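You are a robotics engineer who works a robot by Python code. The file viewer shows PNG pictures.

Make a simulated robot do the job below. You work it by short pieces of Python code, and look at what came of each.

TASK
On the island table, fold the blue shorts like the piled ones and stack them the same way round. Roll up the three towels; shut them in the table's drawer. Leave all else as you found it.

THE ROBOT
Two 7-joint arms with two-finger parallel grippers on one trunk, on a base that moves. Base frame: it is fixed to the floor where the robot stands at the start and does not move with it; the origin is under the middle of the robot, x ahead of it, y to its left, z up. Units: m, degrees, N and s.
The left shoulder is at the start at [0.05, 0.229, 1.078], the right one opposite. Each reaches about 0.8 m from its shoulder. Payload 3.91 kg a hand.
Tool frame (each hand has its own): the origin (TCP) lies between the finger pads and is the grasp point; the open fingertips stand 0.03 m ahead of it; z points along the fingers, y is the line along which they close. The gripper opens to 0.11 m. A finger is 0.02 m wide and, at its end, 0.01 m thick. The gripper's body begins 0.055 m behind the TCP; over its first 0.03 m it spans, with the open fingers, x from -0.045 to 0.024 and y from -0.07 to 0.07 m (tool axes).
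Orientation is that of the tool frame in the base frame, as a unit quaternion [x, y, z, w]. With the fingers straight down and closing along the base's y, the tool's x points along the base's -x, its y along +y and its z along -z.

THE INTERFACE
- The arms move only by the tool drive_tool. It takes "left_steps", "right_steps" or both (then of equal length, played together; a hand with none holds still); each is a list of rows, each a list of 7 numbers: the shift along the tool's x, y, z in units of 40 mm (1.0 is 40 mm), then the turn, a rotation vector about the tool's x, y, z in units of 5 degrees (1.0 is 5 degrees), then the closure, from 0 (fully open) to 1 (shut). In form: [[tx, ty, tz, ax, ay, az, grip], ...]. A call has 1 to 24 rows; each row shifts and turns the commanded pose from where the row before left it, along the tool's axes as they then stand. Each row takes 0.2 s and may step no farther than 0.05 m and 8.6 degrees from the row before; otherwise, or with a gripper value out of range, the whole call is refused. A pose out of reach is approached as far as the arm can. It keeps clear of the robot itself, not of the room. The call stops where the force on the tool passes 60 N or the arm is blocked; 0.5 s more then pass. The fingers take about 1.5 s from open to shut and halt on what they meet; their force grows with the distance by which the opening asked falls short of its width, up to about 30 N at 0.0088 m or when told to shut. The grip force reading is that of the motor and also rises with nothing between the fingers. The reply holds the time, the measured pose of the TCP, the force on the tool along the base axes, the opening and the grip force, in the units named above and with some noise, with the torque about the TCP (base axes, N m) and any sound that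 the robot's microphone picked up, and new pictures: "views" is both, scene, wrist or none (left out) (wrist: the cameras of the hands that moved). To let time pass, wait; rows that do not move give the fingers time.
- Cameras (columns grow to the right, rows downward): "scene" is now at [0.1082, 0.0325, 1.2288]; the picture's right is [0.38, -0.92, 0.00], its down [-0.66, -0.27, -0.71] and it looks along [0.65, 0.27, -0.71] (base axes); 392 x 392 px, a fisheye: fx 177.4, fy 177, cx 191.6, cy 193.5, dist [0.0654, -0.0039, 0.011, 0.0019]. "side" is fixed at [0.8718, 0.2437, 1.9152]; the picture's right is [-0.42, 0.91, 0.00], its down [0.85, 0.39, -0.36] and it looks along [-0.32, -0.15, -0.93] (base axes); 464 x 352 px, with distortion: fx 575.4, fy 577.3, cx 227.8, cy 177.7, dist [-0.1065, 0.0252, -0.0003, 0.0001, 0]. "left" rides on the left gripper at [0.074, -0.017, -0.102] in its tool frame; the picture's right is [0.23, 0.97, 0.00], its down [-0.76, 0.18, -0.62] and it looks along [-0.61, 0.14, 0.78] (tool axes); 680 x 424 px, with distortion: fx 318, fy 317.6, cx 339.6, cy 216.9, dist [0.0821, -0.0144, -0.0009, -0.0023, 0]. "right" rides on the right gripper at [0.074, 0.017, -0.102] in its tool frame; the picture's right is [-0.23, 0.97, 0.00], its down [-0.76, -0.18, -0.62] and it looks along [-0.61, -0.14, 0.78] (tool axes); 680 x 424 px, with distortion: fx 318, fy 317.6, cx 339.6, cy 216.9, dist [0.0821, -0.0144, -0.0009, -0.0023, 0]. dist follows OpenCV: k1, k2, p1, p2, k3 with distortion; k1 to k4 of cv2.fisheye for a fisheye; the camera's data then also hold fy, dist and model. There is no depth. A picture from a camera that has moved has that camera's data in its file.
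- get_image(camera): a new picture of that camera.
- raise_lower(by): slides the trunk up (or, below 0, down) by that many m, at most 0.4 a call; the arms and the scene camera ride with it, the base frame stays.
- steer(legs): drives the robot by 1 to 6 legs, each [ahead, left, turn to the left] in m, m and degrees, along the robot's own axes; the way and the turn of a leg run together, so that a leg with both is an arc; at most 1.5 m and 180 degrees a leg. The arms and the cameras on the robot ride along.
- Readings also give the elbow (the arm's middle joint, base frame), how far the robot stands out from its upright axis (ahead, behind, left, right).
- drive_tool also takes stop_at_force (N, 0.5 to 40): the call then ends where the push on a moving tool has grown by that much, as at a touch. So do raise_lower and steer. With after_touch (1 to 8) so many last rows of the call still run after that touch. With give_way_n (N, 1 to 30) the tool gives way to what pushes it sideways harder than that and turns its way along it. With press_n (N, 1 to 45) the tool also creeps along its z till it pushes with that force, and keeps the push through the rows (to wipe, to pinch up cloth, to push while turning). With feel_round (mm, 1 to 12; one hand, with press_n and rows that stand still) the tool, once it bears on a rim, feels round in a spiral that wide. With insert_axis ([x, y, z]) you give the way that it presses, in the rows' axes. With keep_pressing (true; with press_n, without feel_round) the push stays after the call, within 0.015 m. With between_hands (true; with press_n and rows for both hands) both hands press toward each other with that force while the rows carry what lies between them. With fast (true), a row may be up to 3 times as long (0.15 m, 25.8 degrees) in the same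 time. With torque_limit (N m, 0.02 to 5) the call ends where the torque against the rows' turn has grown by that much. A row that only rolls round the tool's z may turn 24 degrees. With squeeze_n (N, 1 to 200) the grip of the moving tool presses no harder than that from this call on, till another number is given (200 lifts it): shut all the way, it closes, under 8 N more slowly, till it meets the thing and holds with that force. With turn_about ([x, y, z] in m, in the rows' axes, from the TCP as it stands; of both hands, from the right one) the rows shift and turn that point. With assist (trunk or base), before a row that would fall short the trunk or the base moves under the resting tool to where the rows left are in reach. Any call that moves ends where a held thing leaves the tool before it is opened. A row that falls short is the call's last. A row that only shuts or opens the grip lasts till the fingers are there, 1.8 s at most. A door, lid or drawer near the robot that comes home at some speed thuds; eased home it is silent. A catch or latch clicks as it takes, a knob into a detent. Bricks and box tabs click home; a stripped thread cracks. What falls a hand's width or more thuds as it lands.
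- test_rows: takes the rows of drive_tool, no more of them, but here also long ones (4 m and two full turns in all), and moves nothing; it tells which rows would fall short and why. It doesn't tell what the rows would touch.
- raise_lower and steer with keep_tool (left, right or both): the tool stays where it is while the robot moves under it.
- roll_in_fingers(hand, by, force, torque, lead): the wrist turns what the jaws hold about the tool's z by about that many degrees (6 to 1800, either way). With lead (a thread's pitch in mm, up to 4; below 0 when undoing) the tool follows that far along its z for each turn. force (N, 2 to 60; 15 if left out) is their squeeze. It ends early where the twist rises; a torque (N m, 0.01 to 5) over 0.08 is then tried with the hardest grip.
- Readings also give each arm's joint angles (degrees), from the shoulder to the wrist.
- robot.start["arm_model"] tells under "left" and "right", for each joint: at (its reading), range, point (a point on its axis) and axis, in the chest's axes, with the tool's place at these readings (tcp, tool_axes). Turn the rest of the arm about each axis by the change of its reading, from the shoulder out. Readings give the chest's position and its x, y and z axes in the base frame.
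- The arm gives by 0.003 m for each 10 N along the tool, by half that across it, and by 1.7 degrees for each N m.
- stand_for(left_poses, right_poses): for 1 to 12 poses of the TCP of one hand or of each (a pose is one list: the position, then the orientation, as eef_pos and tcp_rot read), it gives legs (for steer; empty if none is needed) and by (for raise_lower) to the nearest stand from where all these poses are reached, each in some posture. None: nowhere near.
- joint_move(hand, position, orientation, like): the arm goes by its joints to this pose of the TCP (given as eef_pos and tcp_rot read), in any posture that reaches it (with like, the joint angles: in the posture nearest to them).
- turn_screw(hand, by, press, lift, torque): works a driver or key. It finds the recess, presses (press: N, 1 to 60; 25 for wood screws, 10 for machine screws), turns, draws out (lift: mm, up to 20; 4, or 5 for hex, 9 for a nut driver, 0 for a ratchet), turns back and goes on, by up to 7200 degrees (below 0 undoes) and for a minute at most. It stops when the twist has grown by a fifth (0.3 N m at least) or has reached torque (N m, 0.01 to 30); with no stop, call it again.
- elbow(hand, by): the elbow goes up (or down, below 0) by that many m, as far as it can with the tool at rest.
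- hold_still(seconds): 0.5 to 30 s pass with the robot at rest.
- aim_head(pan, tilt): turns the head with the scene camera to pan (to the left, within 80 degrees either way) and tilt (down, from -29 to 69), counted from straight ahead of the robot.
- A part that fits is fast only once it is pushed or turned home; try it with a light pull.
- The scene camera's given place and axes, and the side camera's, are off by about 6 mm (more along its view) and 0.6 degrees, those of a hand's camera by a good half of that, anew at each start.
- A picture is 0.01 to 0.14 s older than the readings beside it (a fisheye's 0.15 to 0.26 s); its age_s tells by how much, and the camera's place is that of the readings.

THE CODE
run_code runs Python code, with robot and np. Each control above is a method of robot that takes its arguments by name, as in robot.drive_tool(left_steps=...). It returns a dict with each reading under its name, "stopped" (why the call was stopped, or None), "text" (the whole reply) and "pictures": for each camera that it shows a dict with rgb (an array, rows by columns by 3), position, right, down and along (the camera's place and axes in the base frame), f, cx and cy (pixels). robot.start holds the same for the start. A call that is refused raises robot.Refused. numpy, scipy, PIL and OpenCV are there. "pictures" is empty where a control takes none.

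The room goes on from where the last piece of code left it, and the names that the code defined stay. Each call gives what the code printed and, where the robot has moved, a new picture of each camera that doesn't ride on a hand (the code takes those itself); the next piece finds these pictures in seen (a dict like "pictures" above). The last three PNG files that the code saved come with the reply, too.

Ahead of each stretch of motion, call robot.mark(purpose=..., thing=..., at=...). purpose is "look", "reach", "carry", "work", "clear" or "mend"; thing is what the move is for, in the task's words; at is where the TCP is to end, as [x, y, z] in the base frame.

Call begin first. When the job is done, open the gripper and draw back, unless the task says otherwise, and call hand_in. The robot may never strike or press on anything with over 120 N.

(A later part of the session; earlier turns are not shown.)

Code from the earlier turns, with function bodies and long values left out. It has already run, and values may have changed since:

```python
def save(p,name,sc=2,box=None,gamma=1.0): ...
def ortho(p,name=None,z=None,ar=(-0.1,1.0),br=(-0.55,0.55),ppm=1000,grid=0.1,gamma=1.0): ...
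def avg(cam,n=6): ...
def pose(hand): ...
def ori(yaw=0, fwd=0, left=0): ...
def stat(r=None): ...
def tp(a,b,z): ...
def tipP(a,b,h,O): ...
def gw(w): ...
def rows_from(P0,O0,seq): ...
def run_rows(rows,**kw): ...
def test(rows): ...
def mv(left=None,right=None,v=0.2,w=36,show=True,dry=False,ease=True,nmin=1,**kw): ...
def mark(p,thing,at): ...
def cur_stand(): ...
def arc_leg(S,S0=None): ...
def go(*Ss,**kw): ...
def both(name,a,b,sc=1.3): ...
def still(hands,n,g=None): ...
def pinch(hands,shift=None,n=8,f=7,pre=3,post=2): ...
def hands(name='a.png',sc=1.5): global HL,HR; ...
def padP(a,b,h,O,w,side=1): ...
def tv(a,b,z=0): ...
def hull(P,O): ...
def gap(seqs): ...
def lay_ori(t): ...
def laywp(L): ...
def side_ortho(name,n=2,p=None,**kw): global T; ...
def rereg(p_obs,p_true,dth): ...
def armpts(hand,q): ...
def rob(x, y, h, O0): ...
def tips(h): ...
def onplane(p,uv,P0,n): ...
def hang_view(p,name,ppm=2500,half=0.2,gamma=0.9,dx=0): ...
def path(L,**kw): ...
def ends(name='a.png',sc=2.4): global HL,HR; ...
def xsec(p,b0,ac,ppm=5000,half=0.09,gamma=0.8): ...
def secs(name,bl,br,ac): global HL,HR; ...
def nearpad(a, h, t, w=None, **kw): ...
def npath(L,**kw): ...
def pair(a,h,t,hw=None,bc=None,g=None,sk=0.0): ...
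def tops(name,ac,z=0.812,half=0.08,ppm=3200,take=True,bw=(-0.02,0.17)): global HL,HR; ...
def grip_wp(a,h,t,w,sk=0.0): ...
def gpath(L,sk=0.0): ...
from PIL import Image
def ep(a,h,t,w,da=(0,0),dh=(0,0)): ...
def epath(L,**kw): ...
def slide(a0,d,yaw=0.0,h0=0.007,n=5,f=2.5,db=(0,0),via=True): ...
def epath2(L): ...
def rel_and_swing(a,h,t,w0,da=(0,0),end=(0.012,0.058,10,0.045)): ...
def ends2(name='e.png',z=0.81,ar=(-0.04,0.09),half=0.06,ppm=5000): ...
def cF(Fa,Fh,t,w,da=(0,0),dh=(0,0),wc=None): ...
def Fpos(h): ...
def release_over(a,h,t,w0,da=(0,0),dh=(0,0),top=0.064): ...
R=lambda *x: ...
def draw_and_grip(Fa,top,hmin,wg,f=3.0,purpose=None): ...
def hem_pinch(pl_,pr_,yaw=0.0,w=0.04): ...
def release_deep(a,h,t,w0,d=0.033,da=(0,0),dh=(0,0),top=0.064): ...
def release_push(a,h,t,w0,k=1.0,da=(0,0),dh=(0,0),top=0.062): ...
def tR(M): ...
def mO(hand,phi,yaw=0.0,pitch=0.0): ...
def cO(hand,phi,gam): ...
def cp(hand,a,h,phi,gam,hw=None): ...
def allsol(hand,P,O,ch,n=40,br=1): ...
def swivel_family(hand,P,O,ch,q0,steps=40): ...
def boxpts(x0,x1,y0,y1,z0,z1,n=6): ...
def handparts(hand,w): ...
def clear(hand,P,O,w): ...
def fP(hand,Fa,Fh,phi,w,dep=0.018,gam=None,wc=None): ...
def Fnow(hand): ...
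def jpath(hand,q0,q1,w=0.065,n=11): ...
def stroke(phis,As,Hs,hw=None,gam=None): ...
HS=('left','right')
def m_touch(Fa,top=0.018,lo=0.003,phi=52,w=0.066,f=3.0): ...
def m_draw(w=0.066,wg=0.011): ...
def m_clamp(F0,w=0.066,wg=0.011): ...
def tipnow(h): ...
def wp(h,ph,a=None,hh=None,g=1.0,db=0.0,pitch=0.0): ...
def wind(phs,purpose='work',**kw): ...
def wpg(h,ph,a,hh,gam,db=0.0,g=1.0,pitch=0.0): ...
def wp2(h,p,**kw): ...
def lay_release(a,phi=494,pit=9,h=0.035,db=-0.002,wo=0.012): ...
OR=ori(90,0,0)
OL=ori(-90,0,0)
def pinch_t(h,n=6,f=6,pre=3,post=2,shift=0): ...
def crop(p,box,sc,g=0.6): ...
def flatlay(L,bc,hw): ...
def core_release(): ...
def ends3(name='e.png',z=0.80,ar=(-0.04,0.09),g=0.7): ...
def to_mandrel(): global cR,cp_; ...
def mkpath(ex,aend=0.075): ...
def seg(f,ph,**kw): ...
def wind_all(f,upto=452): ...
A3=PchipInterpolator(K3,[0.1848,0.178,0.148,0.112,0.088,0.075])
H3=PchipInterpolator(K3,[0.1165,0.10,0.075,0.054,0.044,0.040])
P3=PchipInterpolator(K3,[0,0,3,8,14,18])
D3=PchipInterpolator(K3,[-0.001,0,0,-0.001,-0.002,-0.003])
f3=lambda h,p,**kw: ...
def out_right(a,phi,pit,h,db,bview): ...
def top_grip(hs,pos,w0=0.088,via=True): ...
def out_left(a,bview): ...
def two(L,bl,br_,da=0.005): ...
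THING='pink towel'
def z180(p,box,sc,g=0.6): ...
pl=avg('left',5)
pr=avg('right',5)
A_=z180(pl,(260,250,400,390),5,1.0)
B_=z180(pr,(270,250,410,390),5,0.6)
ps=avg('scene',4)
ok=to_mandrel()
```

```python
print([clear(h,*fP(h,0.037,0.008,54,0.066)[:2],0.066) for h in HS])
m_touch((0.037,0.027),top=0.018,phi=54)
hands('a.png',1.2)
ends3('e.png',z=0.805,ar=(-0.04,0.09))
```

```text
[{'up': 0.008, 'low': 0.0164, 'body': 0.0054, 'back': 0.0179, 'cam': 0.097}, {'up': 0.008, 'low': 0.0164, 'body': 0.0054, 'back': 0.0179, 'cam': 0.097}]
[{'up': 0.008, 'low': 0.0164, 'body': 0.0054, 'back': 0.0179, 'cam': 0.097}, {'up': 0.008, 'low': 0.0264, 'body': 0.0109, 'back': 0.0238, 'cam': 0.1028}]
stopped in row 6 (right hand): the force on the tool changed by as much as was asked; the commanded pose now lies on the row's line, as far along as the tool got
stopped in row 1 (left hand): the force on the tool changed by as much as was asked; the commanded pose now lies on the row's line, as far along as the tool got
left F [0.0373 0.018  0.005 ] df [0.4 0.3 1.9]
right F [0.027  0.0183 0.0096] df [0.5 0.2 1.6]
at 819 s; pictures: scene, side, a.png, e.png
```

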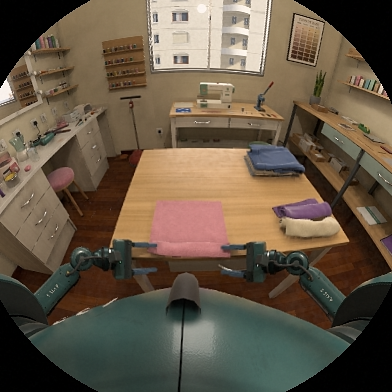

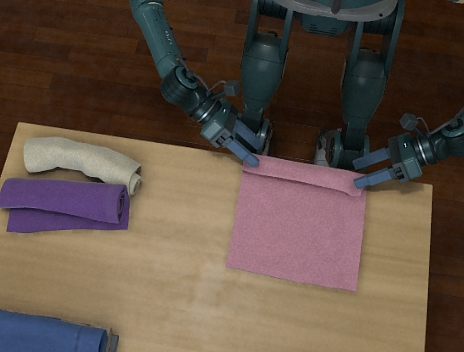

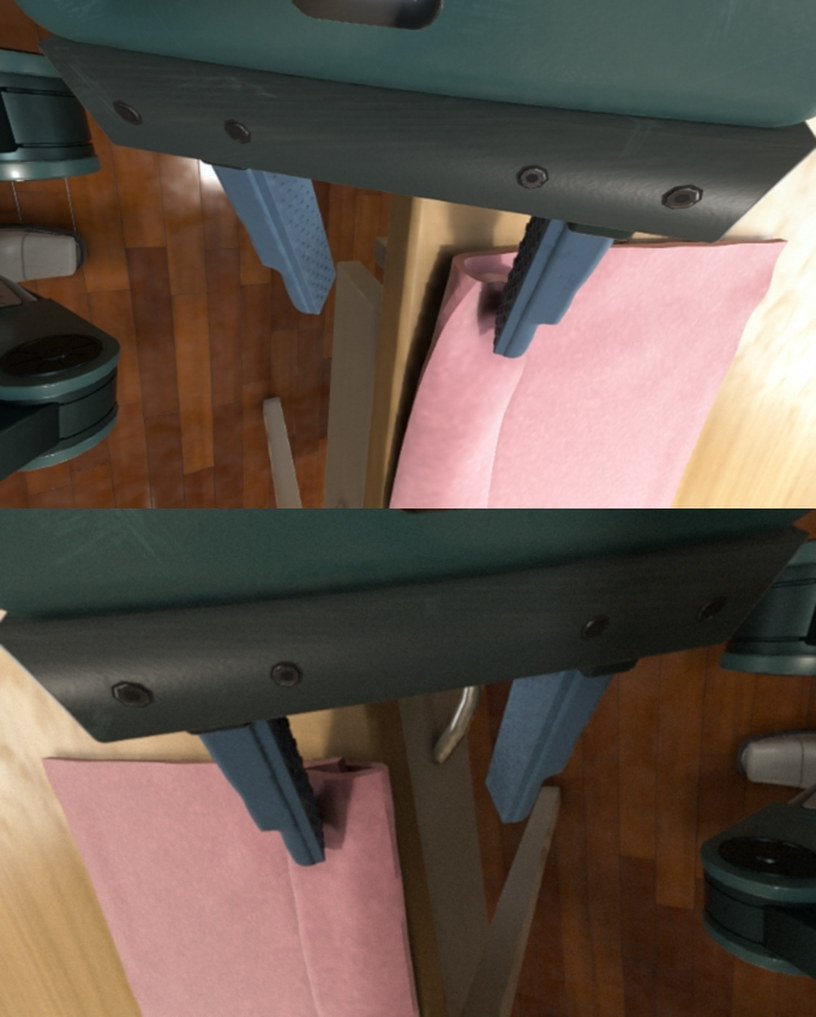

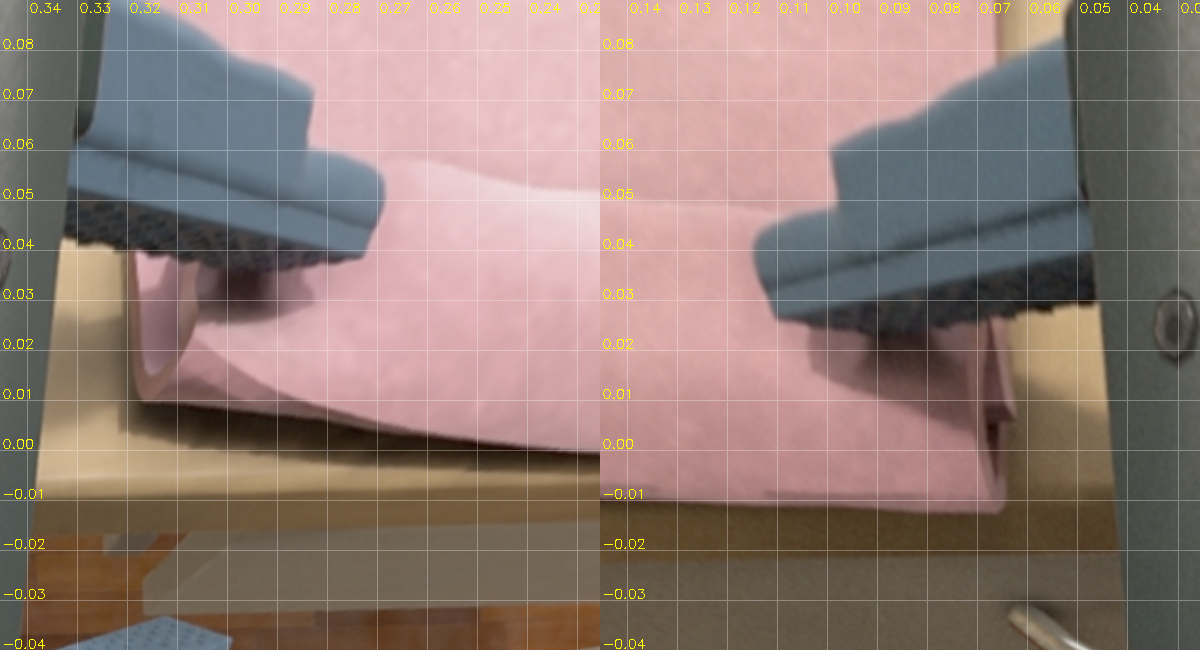

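```python
F0=m_draw()
hands('a.png',1.2)
ends3('e.png',z=0.805,ar=(-0.05,0.08))
```

```text
drawn [1.2, -2.0, 1.7] [0.4, 0.7, 1.3] [array([0.0057, 0.0178, 0.0041]), array([0.0051, 0.0178, 0.0087])]
at 820 s; pictures: scene, side, a.png, e.png
```

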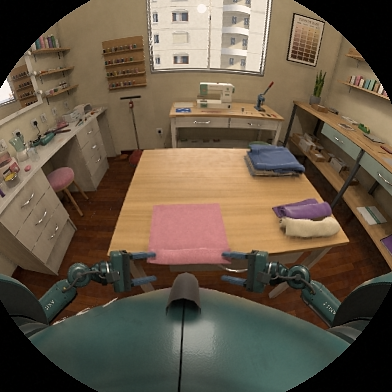

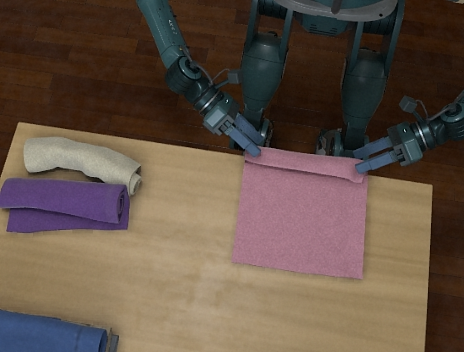

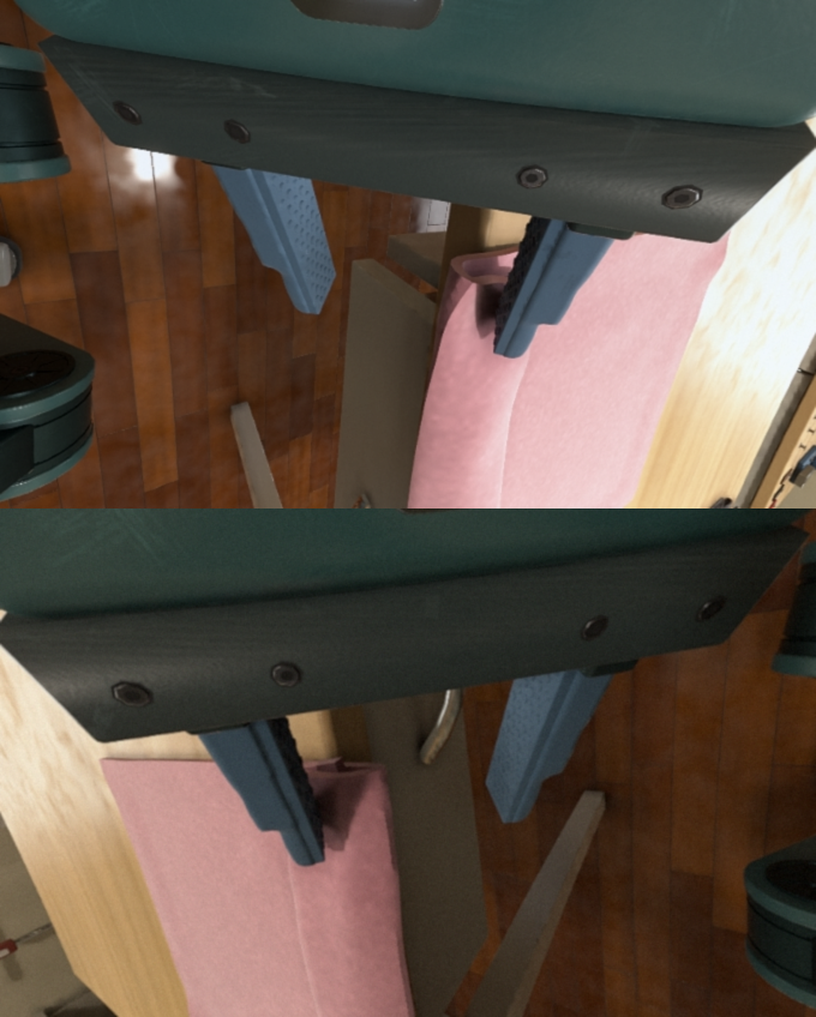

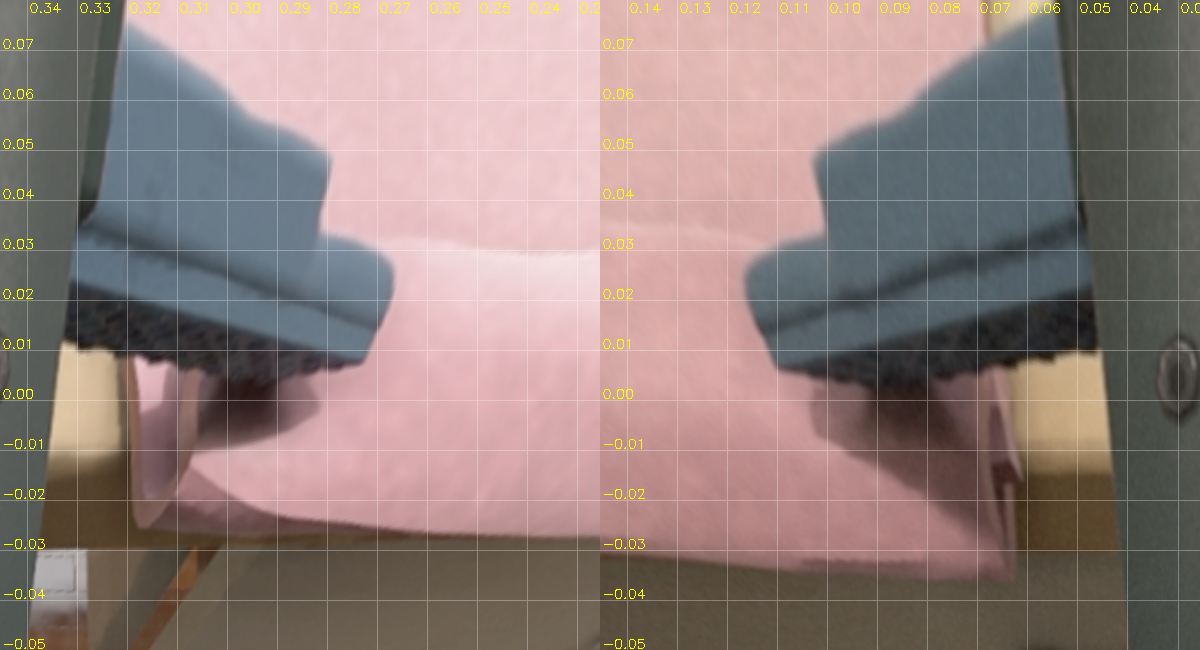

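```python
m_clamp(F0)
hands('a.png',1.2)
print([np.round(tipnow(h),4) for h in HS])
TB={'left':tipnow('left')[1]+0.001,'right':tipnow('right')[1]-0.001}
f=mkpath(7)
print(test({h:rows_from(*pose(h),[f(h,p) for p in np.linspace(31,353,24)]) for h in HS})['text'])
```

```text
l tab [-0.0281  0.3176  0.8168] z [ 0.5072 -0.8195 -0.2669] F [0.9, -2.6, 1.3] w 0.0064 gf 23.3 q [ -24   36  -11  120  -86   34 -138]
r tab [-0.0297  0.0643  0.8192] z [ 0.5038  0.8213 -0.2676] F [-0.9, 1.2, -0.2] w 0.0112 gf 27.0 q [ -22   37  -14  121  -89   32 -135]
base [-0.3686  0.1861] -0.1 chest z 1.139 t 822.8
[array([-0.0078,  0.293 ,  0.0068]), array([-0.0075,  0.089 ,  0.0112])]
every row is in reach
at 823 s; pictures: scene, side, a.png
```

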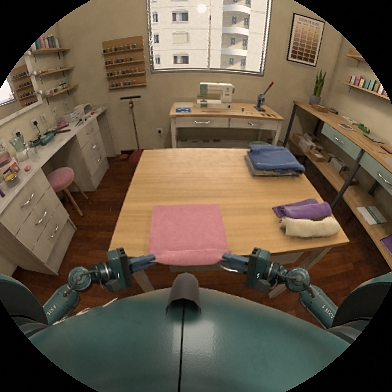

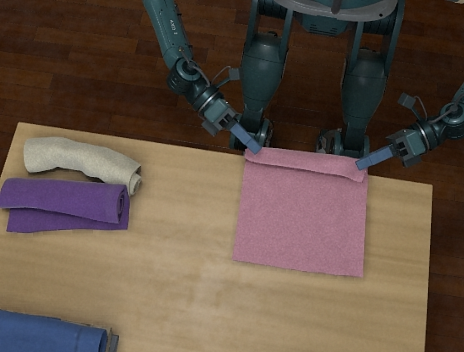

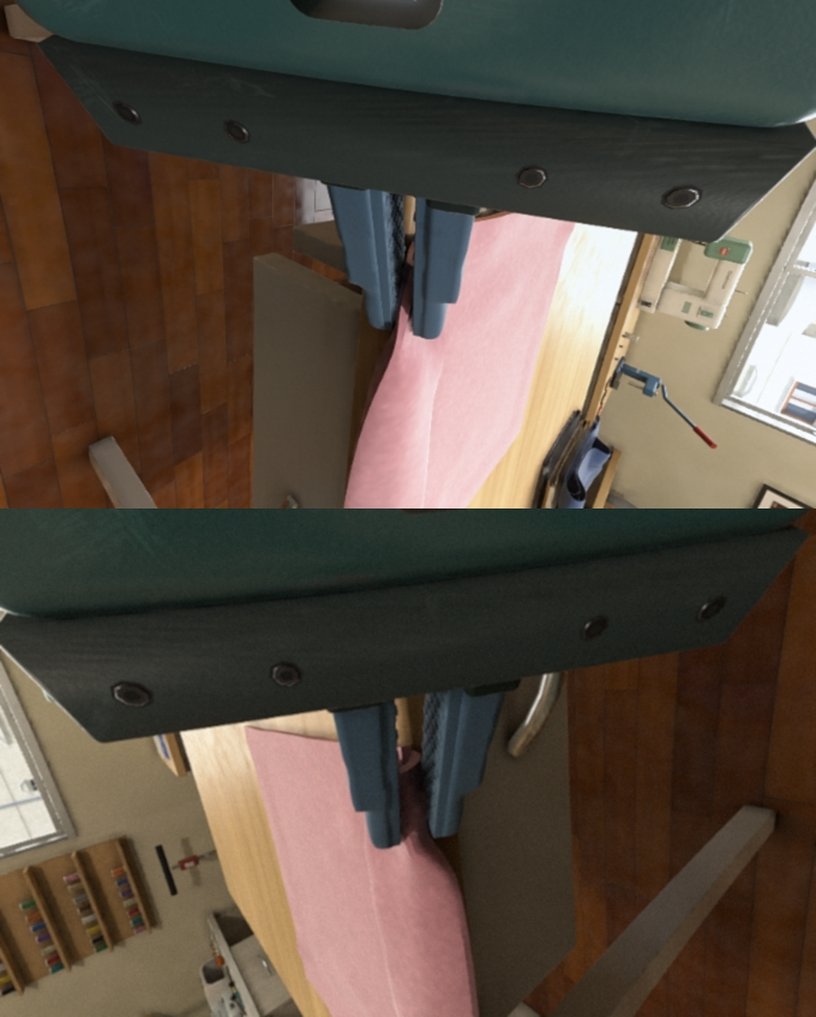

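```python
ok=wind_all(f); print(ok)
hands('a.png',1.2)
side_ortho('s.png',n=3,z=0.83,ar=(-0.05,0.28),br=(0.0,0.38),ppm=2500,grid=0.02)
```

```text
l tab [0.1799 0.3174 0.9328] z [-0.0182 -0.8205 -0.5713] F [-0.4, -2.7, -0.8] w 0.0051 gf 12.6 q [ 73  43 -80  74 132 -63 106]
r tab [0.1781 0.0643 0.9345] z [-0.0122  0.8166 -0.5771] F [0.7, -0.1, -1.4] w 0.0061 gf 13.2 q [ 70  41 -74  75 126 -64 110]
base [-0.3686  0.1861] -0.1 chest z 1.1396 t 836.8
  > left joints allow a turn about the tool's z of: [280.0, -80.0]
  > right joints allow a turn about the tool's z of: [80.0, -290.0]
True
at 837 s; pictures: scene, side, a.png, s.png
```

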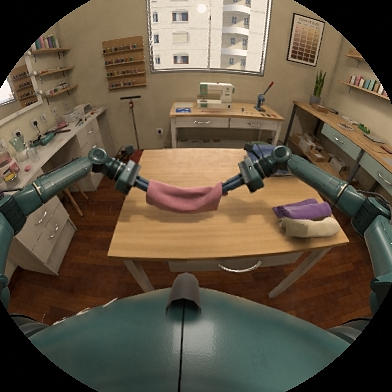

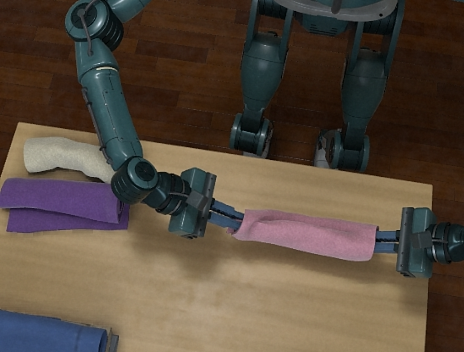

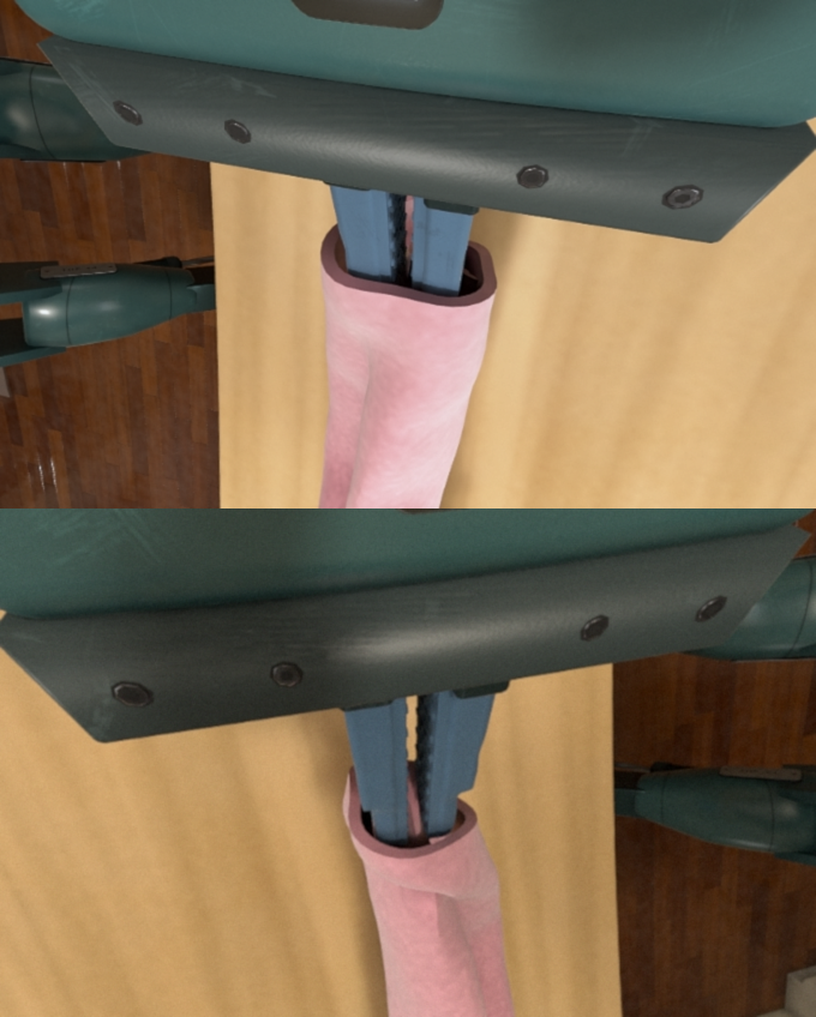

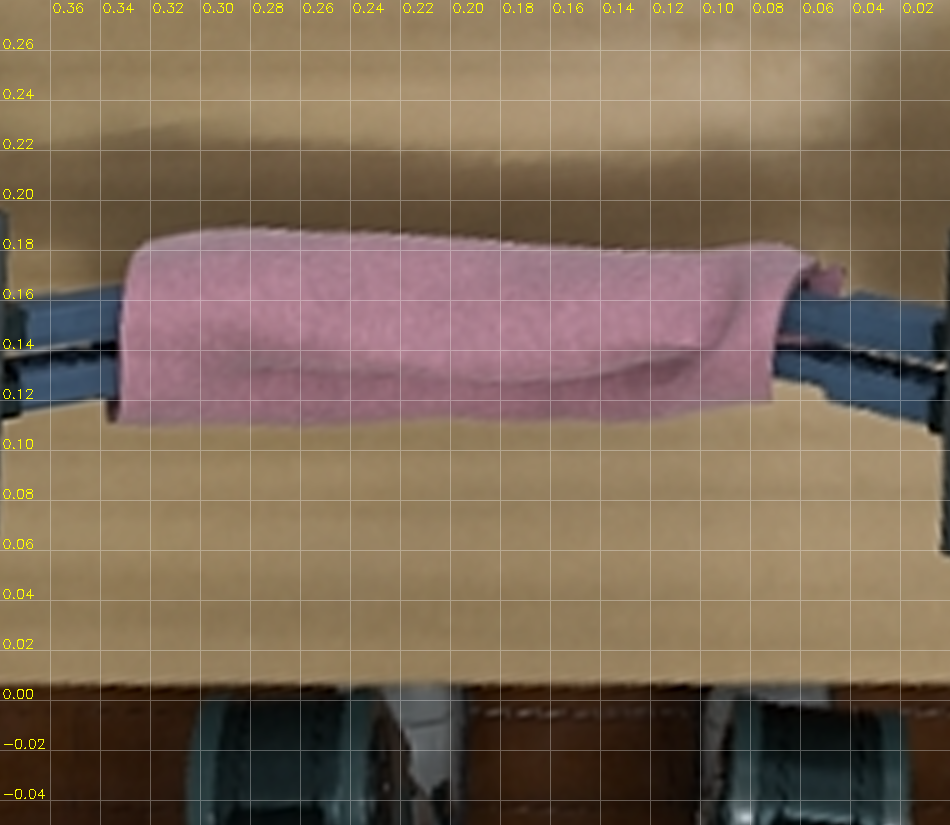

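```python
ps=avg('scene',6); save(ps,'c.png',8,(120,160,250,240))
pp=avg('side',6); save(pp,'d.png',5,(210,190,410,290))
for p in (452,464,476,486,494,502,516): print(p, np.round([A3(p),H3(p),D3(p),P3(p)],4))
```

```text
452 [ 0.1848  0.1165 -0.001   0.    ]
464 [0.178 0.1   0.    0.   ]
476 [0.1568 0.0811 0.     1.9896]
486 [ 0.1339  0.0659 -0.0002  4.6997]
494 [ 0.1142  0.0551 -0.0009  7.6002]
502 [ 0.0972  0.0475 -0.0016 11.4344]
516 [ 0.075  0.04  -0.003 18.   ]
at 838 s; pictures: c.png, d.png
```

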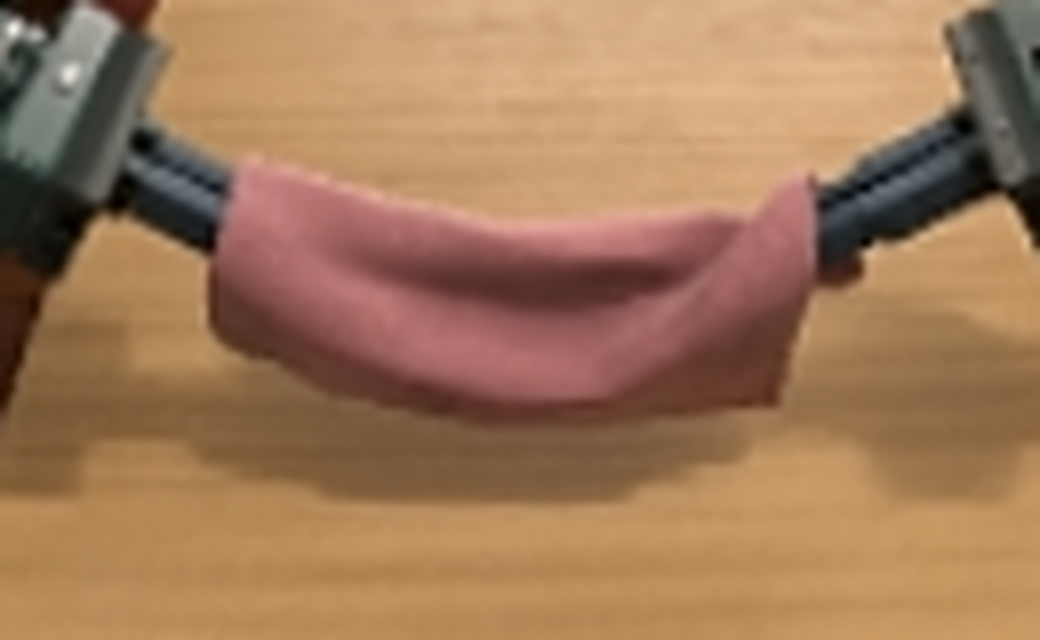

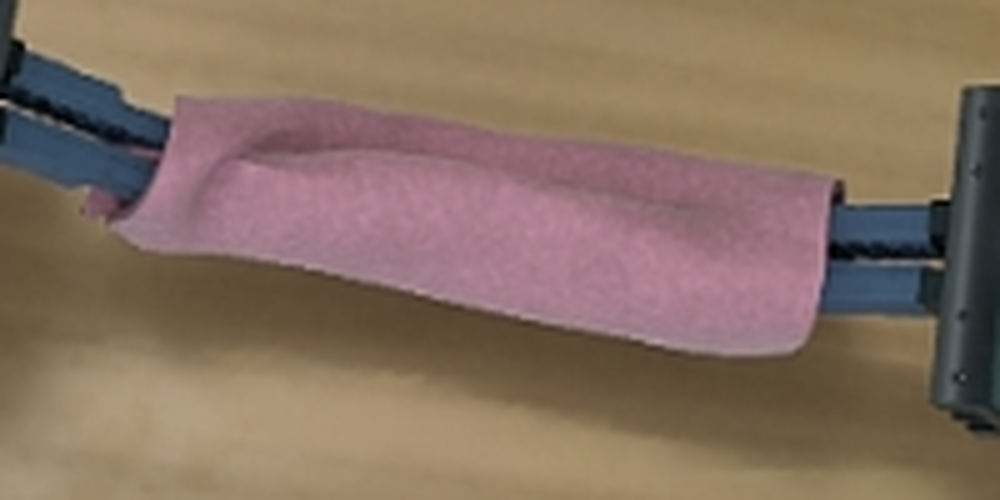

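```python
ph=np.r_[454,np.arange(458,513,4.2),516]
t=test({h:rows_from(*pose(h),[f3(h,p) for p in ph]) for h in HS})['text']; print(t)
if 'every row' in t:
    mark('carry',THING,f3('left',516)[0])
    r=seg(f3,ph); stat(r)
    hands('a.png',1.2)
    side_ortho('s.png',n=3,z=0.82,ar=(-0.05,0.2),br=(0.0,0.38),ppm=2500,grid=0.02)
    ps=avg('scene',6); save(ps,'c.png',8,(120,190,250,270))
```

```text
every row is in reach
l tab [0.085  0.3131 0.8531] z [-0.5218 -0.7079 -0.4761] F [-0.4, -3.0, -0.4] w 0.0051 gf 12.6 q [ 71  35 -95  64 144 -85 150]
r tab [0.0831 0.0686 0.8547] z [-0.5271  0.7049 -0.4745] F [2.1, -1.3, -0.5] w 0.0051 gf 13.2 q [ 68  34 -87  65 139 -86 154]
base [-0.3686  0.1861] -0.1 chest z 1.1383 t 841.3
  > left joints allow a turn about the tool's z of: [330.0, -30.0]
  > right joints allow a turn about the tool's z of: [20.0, -330.0]
at 841 s; pictures: scene, side, a.png, s.png, c.png
```

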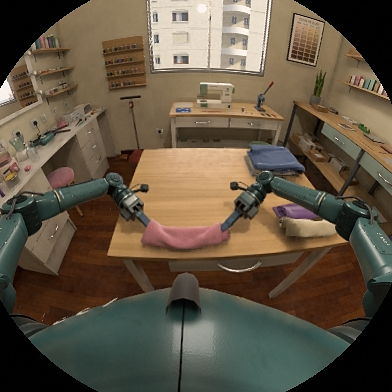

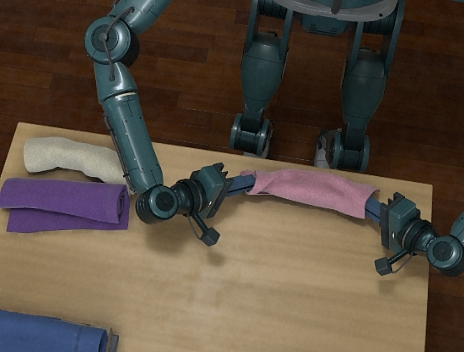

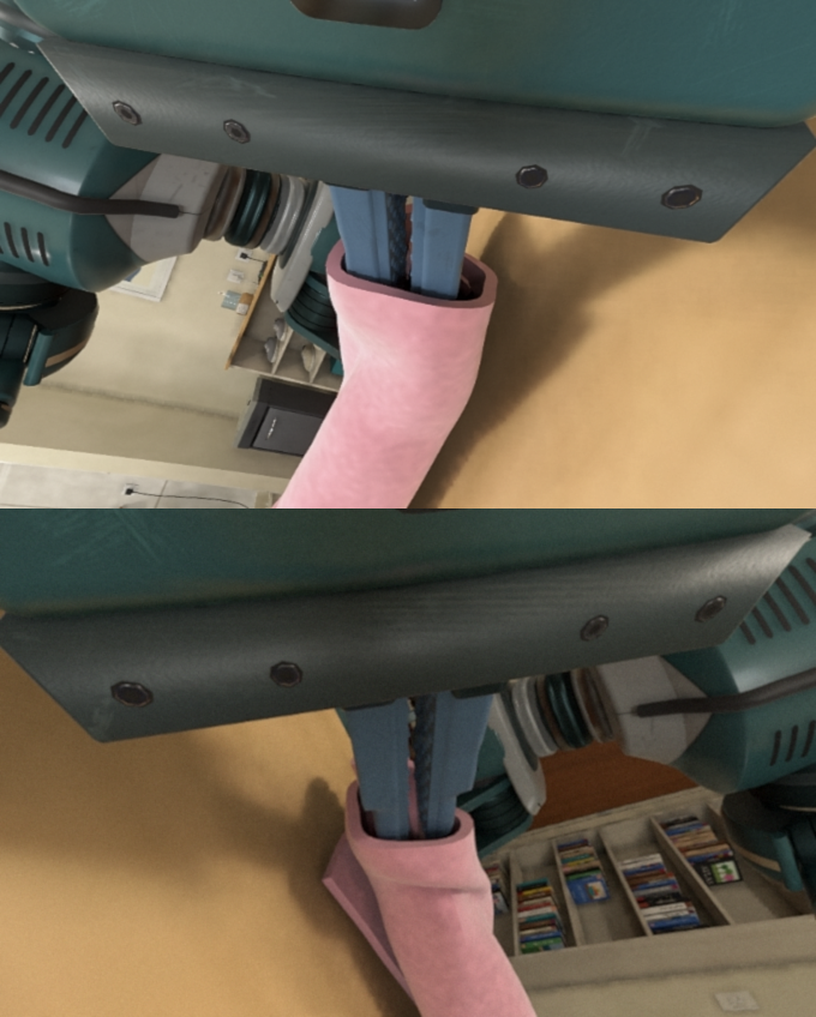

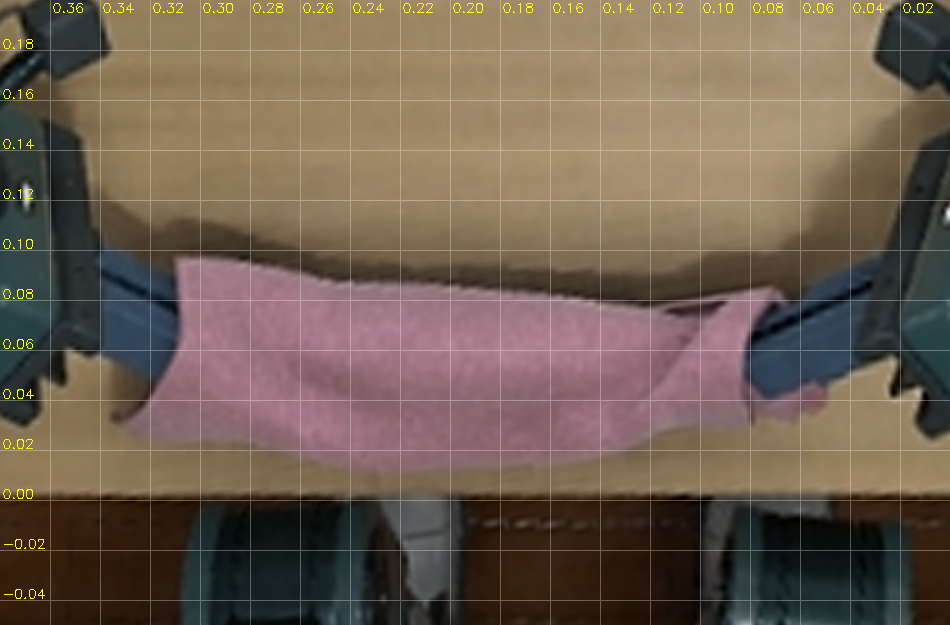

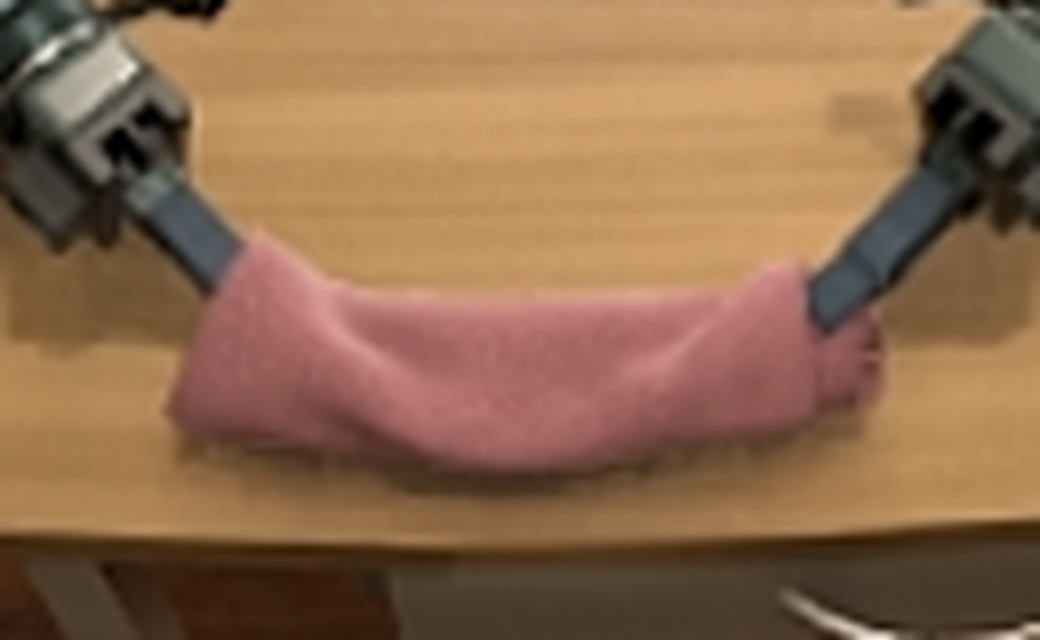

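```python
W={hd:[wpg(hd,516,0.073,0.036,35,db=-0.003,pitch=18)] for hd in HS}
print(clear('left',*W['left'][0][:2],0.012))
mv(**W,v=0.04,show=False)
P0,O0=pose('left')
mark('clear',THING,P0+tv(0.018,0.072,0.02))
run_rows(still(['left'],1,gw(0.012)),squeeze_n=200)
mv(left=[(P0+tv(0.005,0.022,0.003),O0,gw(0.012)),(P0+tv(0.018,0.072,0.02),O0,gw(0.012))],v=0.06)
hands('a.png',1.2)
side_ortho('s.png',n=3,z=0.82,ar=(-0.05,0.2),br=(0.0,0.42),ppm=2500,grid=0.02)
ps=avg('scene',6); save(ps,'c.png',8,(120,190,250,270))
```

```text
{'up': 0.0177, 'low': 0.0368, 'body': 0.0063, 'back': 0.0415, 'cam': 0.0575}
l tab [0.1014 0.3842 0.87  ] z [-0.528  -0.7034 -0.4758] F [-0.9, -2.4, -0.2] w 0.0122 gf 0.1 q [ 73  38 -93  56 144 -96 145]
r tab [0.0825 0.07   0.8504] z [-0.5218  0.7099 -0.473 ] F [2.2, -1.8, -0.4] w 0.0051 gf 13.8 q [ 67  34 -87  64 138 -85 153]
base [-0.3686  0.1861] -0.1 chest z 1.1383 t 844.5
  > left joints allow a turn about the tool's z of: [330.0, -30.0]
  err left 0.6 mm 0.0 deg
at 845 s; pictures: scene, side, a.png, s.png, c.png
```

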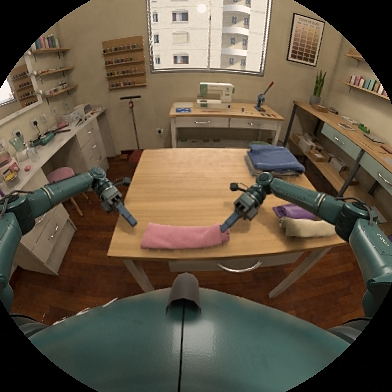

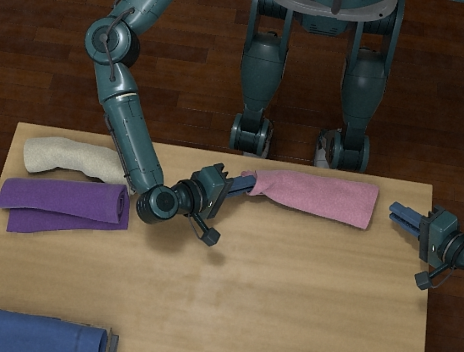

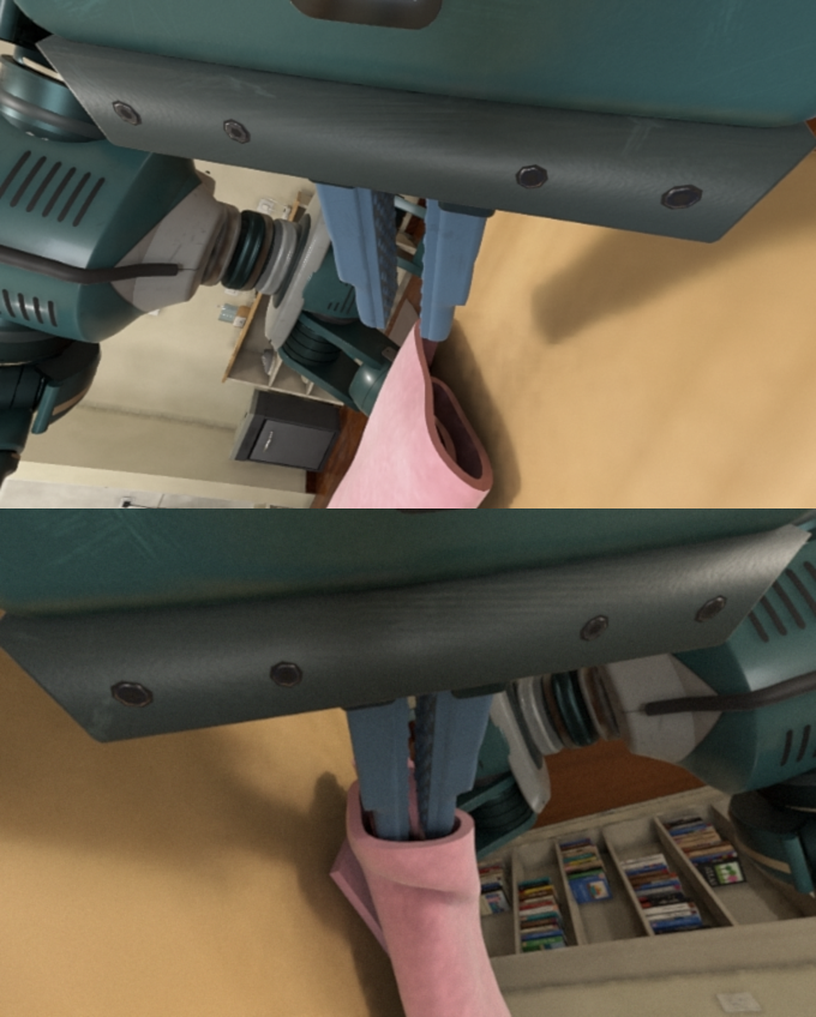

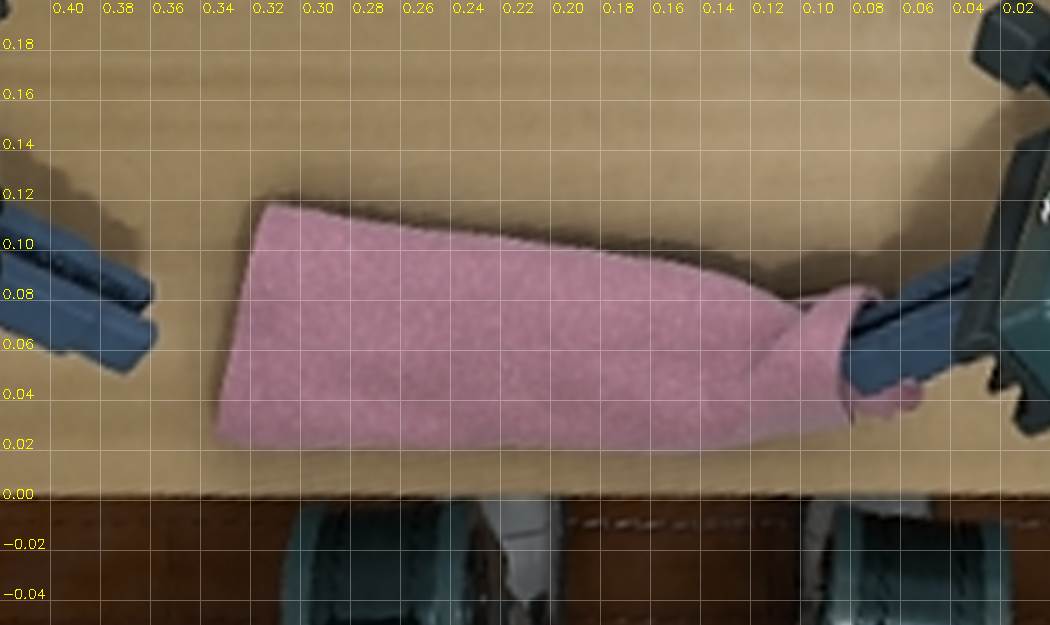

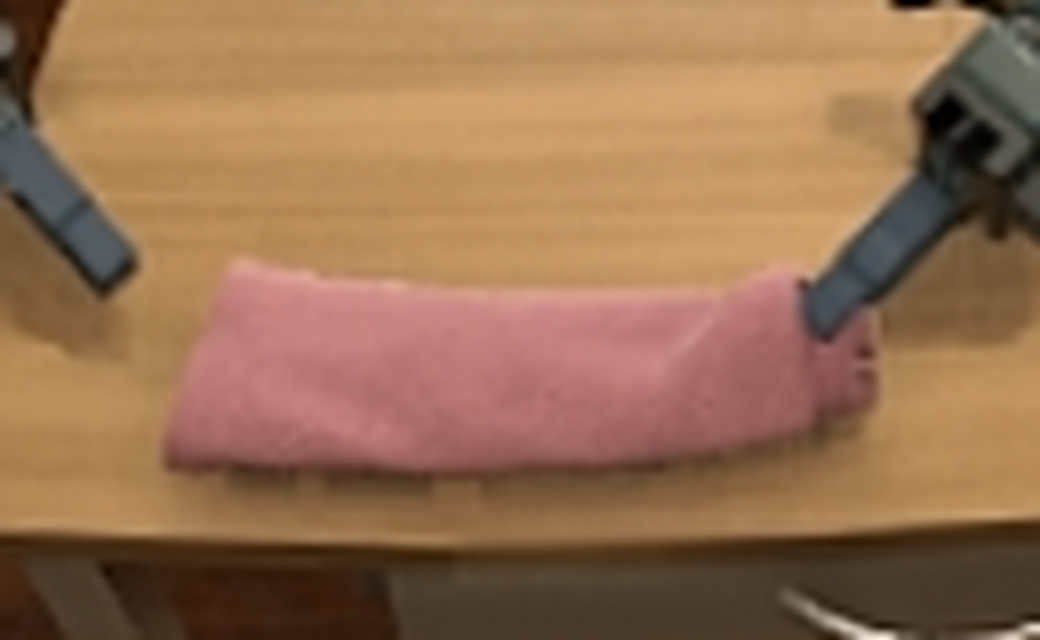

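```python
pl=avg('left',5); pr=avg('right',5)
A_=z180(pl,(280,250,450,424),5,0.7)
A_.save('a.png')
ortho(pl,'b.png',z=0.81,ar=(-0.02,0.16),br=(0.22,0.40),ppm=5000,grid=0.01,gamma=0.7)
stat()
```

```text
l tab [0.1014 0.3842 0.87  ] z [-0.528  -0.7034 -0.4758] F [-0.9, -2.4, -0.2] w 0.0122 gf 0.1 q [ 73  38 -93  56 144 -96 145]
r tab [0.0825 0.07   0.8504] z [-0.5218  0.7099 -0.473 ] F [2.2, -1.8, -0.4] w 0.0051 gf 13.8 q [ 67  34 -87  64 138 -85 153]
base [-0.3686  0.1861] -0.1 chest z 1.1383 t 844.5
at 845 s; pictures: a.png, b.png
```

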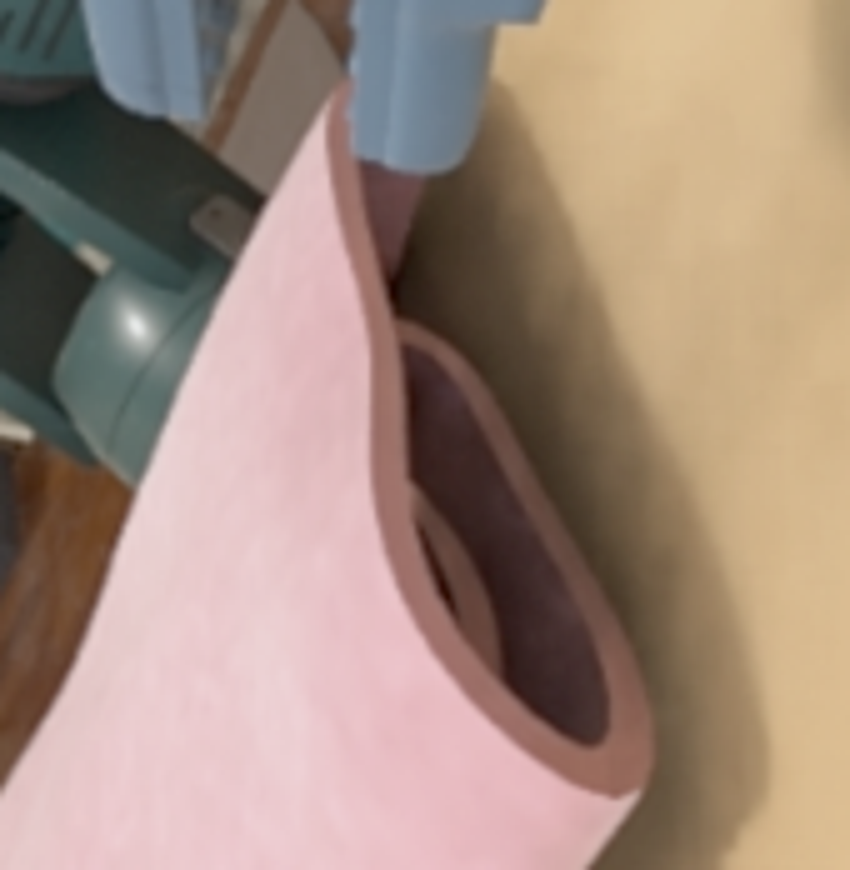

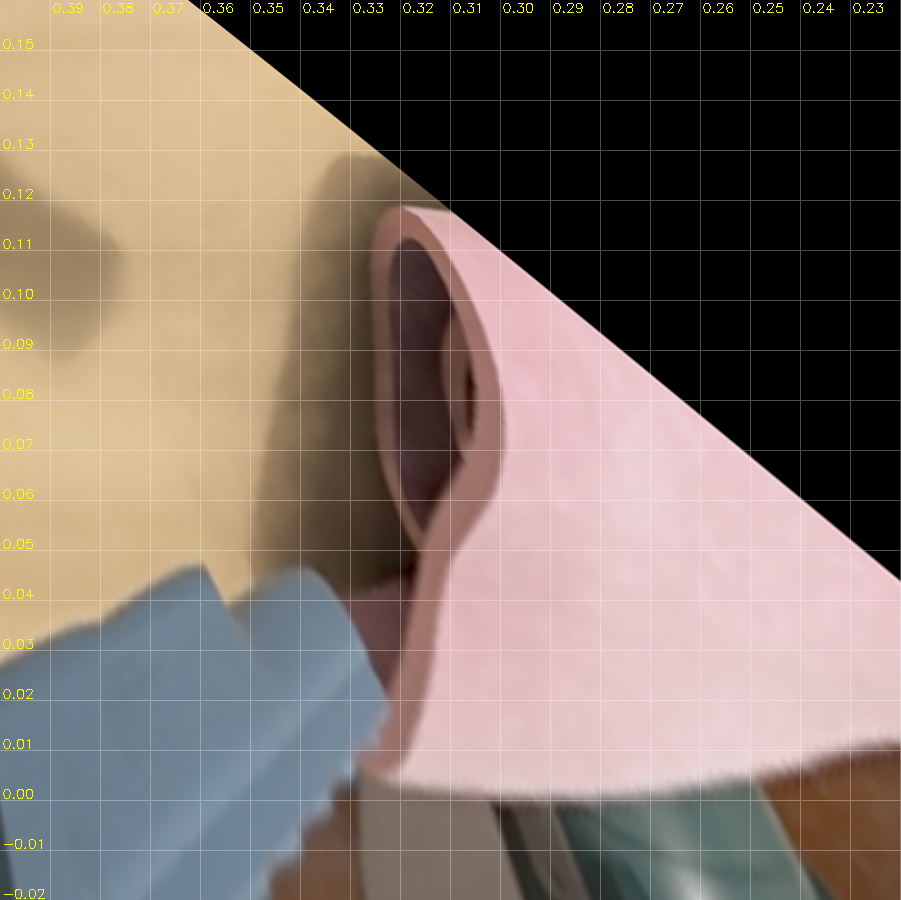

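```python
ps=avg('scene',8); save(ps,'c.png',6,(100,215,340,315),gamma=0.7)
```

```text
at 845 s; pictures: c.png
```

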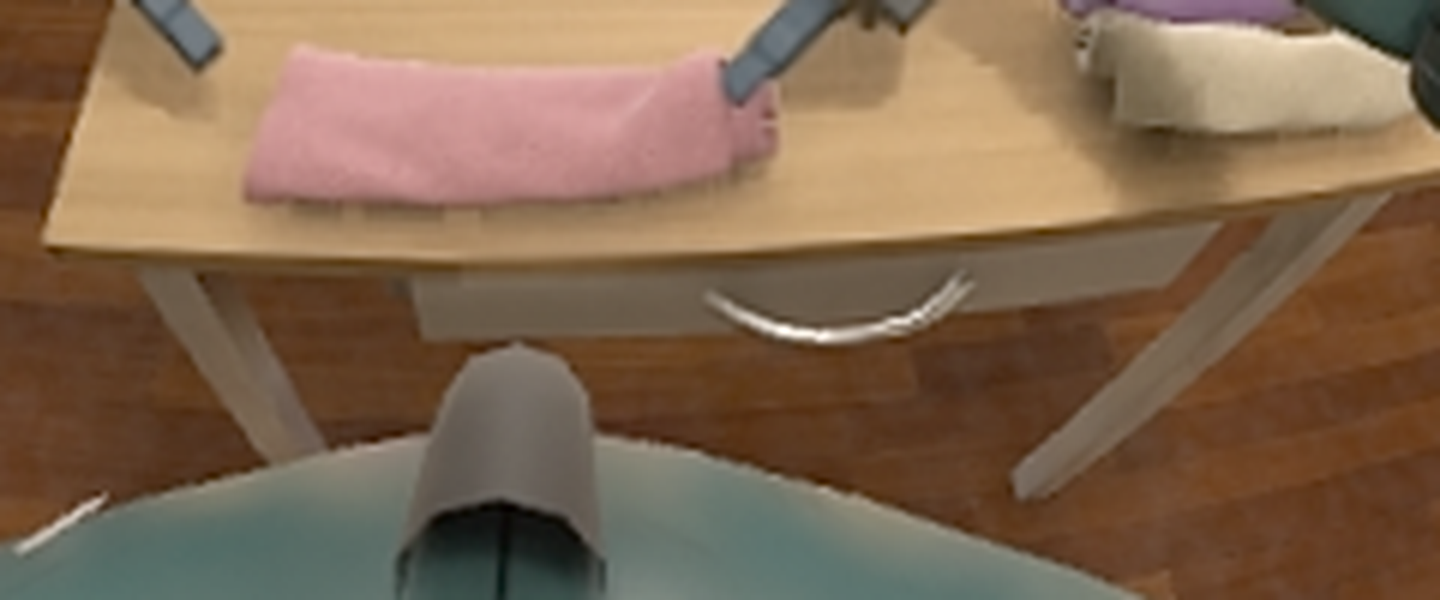

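```python
def sh(S):
    c=cur_stand(); return tv(c[0]-S[0],c[1]-S[1],0)
Om_r=ori(-10,-8,22); Om_l=ori(10,-8,-22)
preR=[(tipP(0.08,0.03,0.085,Om_r),Om_r,0.5),(tipP(0.05,0.05,0.10,OR),OR,0.5)]
preL=[(tipP(0.08,0.36,0.09,Om_l),Om_l,0.5),(tipP(0.05,0.30,0.10,OL),OL,0.5)]
def tpull(S,tilt,aend=-0.32,t2=None):
    O=ori(90,tilt,0); d=sh(S); W=list(preR)
    W.append((tp(-0.07,0,0.80)+d,O,0.7))
    As=np.arange(-0.04,aend-1e-6,-0.02)
    for a in As:
        O=ori(90,tilt if t2 is None else np.interp(-a,[0.1,0.3],[tilt,t2]),0)
        W.append((tp(a,0,0.733)+d,O,0.7))
    r=test({'right':rows_from(*pose('right'),W)})
    return r['text']
for S in [(-0.369,0.186),(-0.46,0.186),(-0.46,0.10),(-0.52,0.186),(-0.52,0.10)]:
    print(S,tpull(S,35)[:400]); print()
```

```text
(-0.369, 0.186) right hand would fall short: row 9, 10, 11, 12, 13, 14, 15, 16, 17, 18 (row 9: the arm would meet the robot's body; short by 0.01 m and 0.0 degrees; no clear posture reaches the last pose from here; it does with the base 0.071 m ahead and 0.071 to the left; with assist the robot looks for a place from which the rows are in reach)

(-0.46, 0.186) right hand would fall short: row 14, 15, 16, 17, 18 (row 14: the arm would meet the robot's body; short by 0.02 m and 0.0 degrees; no clear posture reaches the last pose from here; it does with the base 0.071 m ahead and 0.071 to the left; with assist the robot looks for a place from which the rows are in reach)

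(-0.46, 0.1) right hand would fall short: row 13, 14, 15, 16, 17, 18 (row 13: the arm would meet the robot's body; short by 0.009 m and 0.0 degrees; no clear posture reaches the last pose from here; it does with the base 0.141 m ahead and 0.141 to the left; with assist the robot looks for a place from which the rows are in reach)

(-0.52, 0.186) right hand would fall short: row 17, 18 (row 17: the arm would meet the robot's body; short by 0.02 m and 0.0 degrees; no clear posture reaches the last pose from here; it does with the base 0.071 m ahead and 0.071 to the left; it does with the tool turned by [-5.0, 14.0, 0.0] degrees about the base axes; with assist the robot looks for a place from which the rows are in reach)

(-0.52, 0.1) right hand would fall short: row 16, 17, 18 (row 16: the arm would meet the robot's body; short by 0.009 m and 0.0 degrees; no clear posture reaches the last pose from here; it does with the base 0.0 m ahead and 0.1 to the left; it does with the tool turned by [-23.0, 15.0, -12.0] degrees about the base axes; with assist the robot looks for a place from which the rows are in reach)
at 845 s; pictures: scene, side
```

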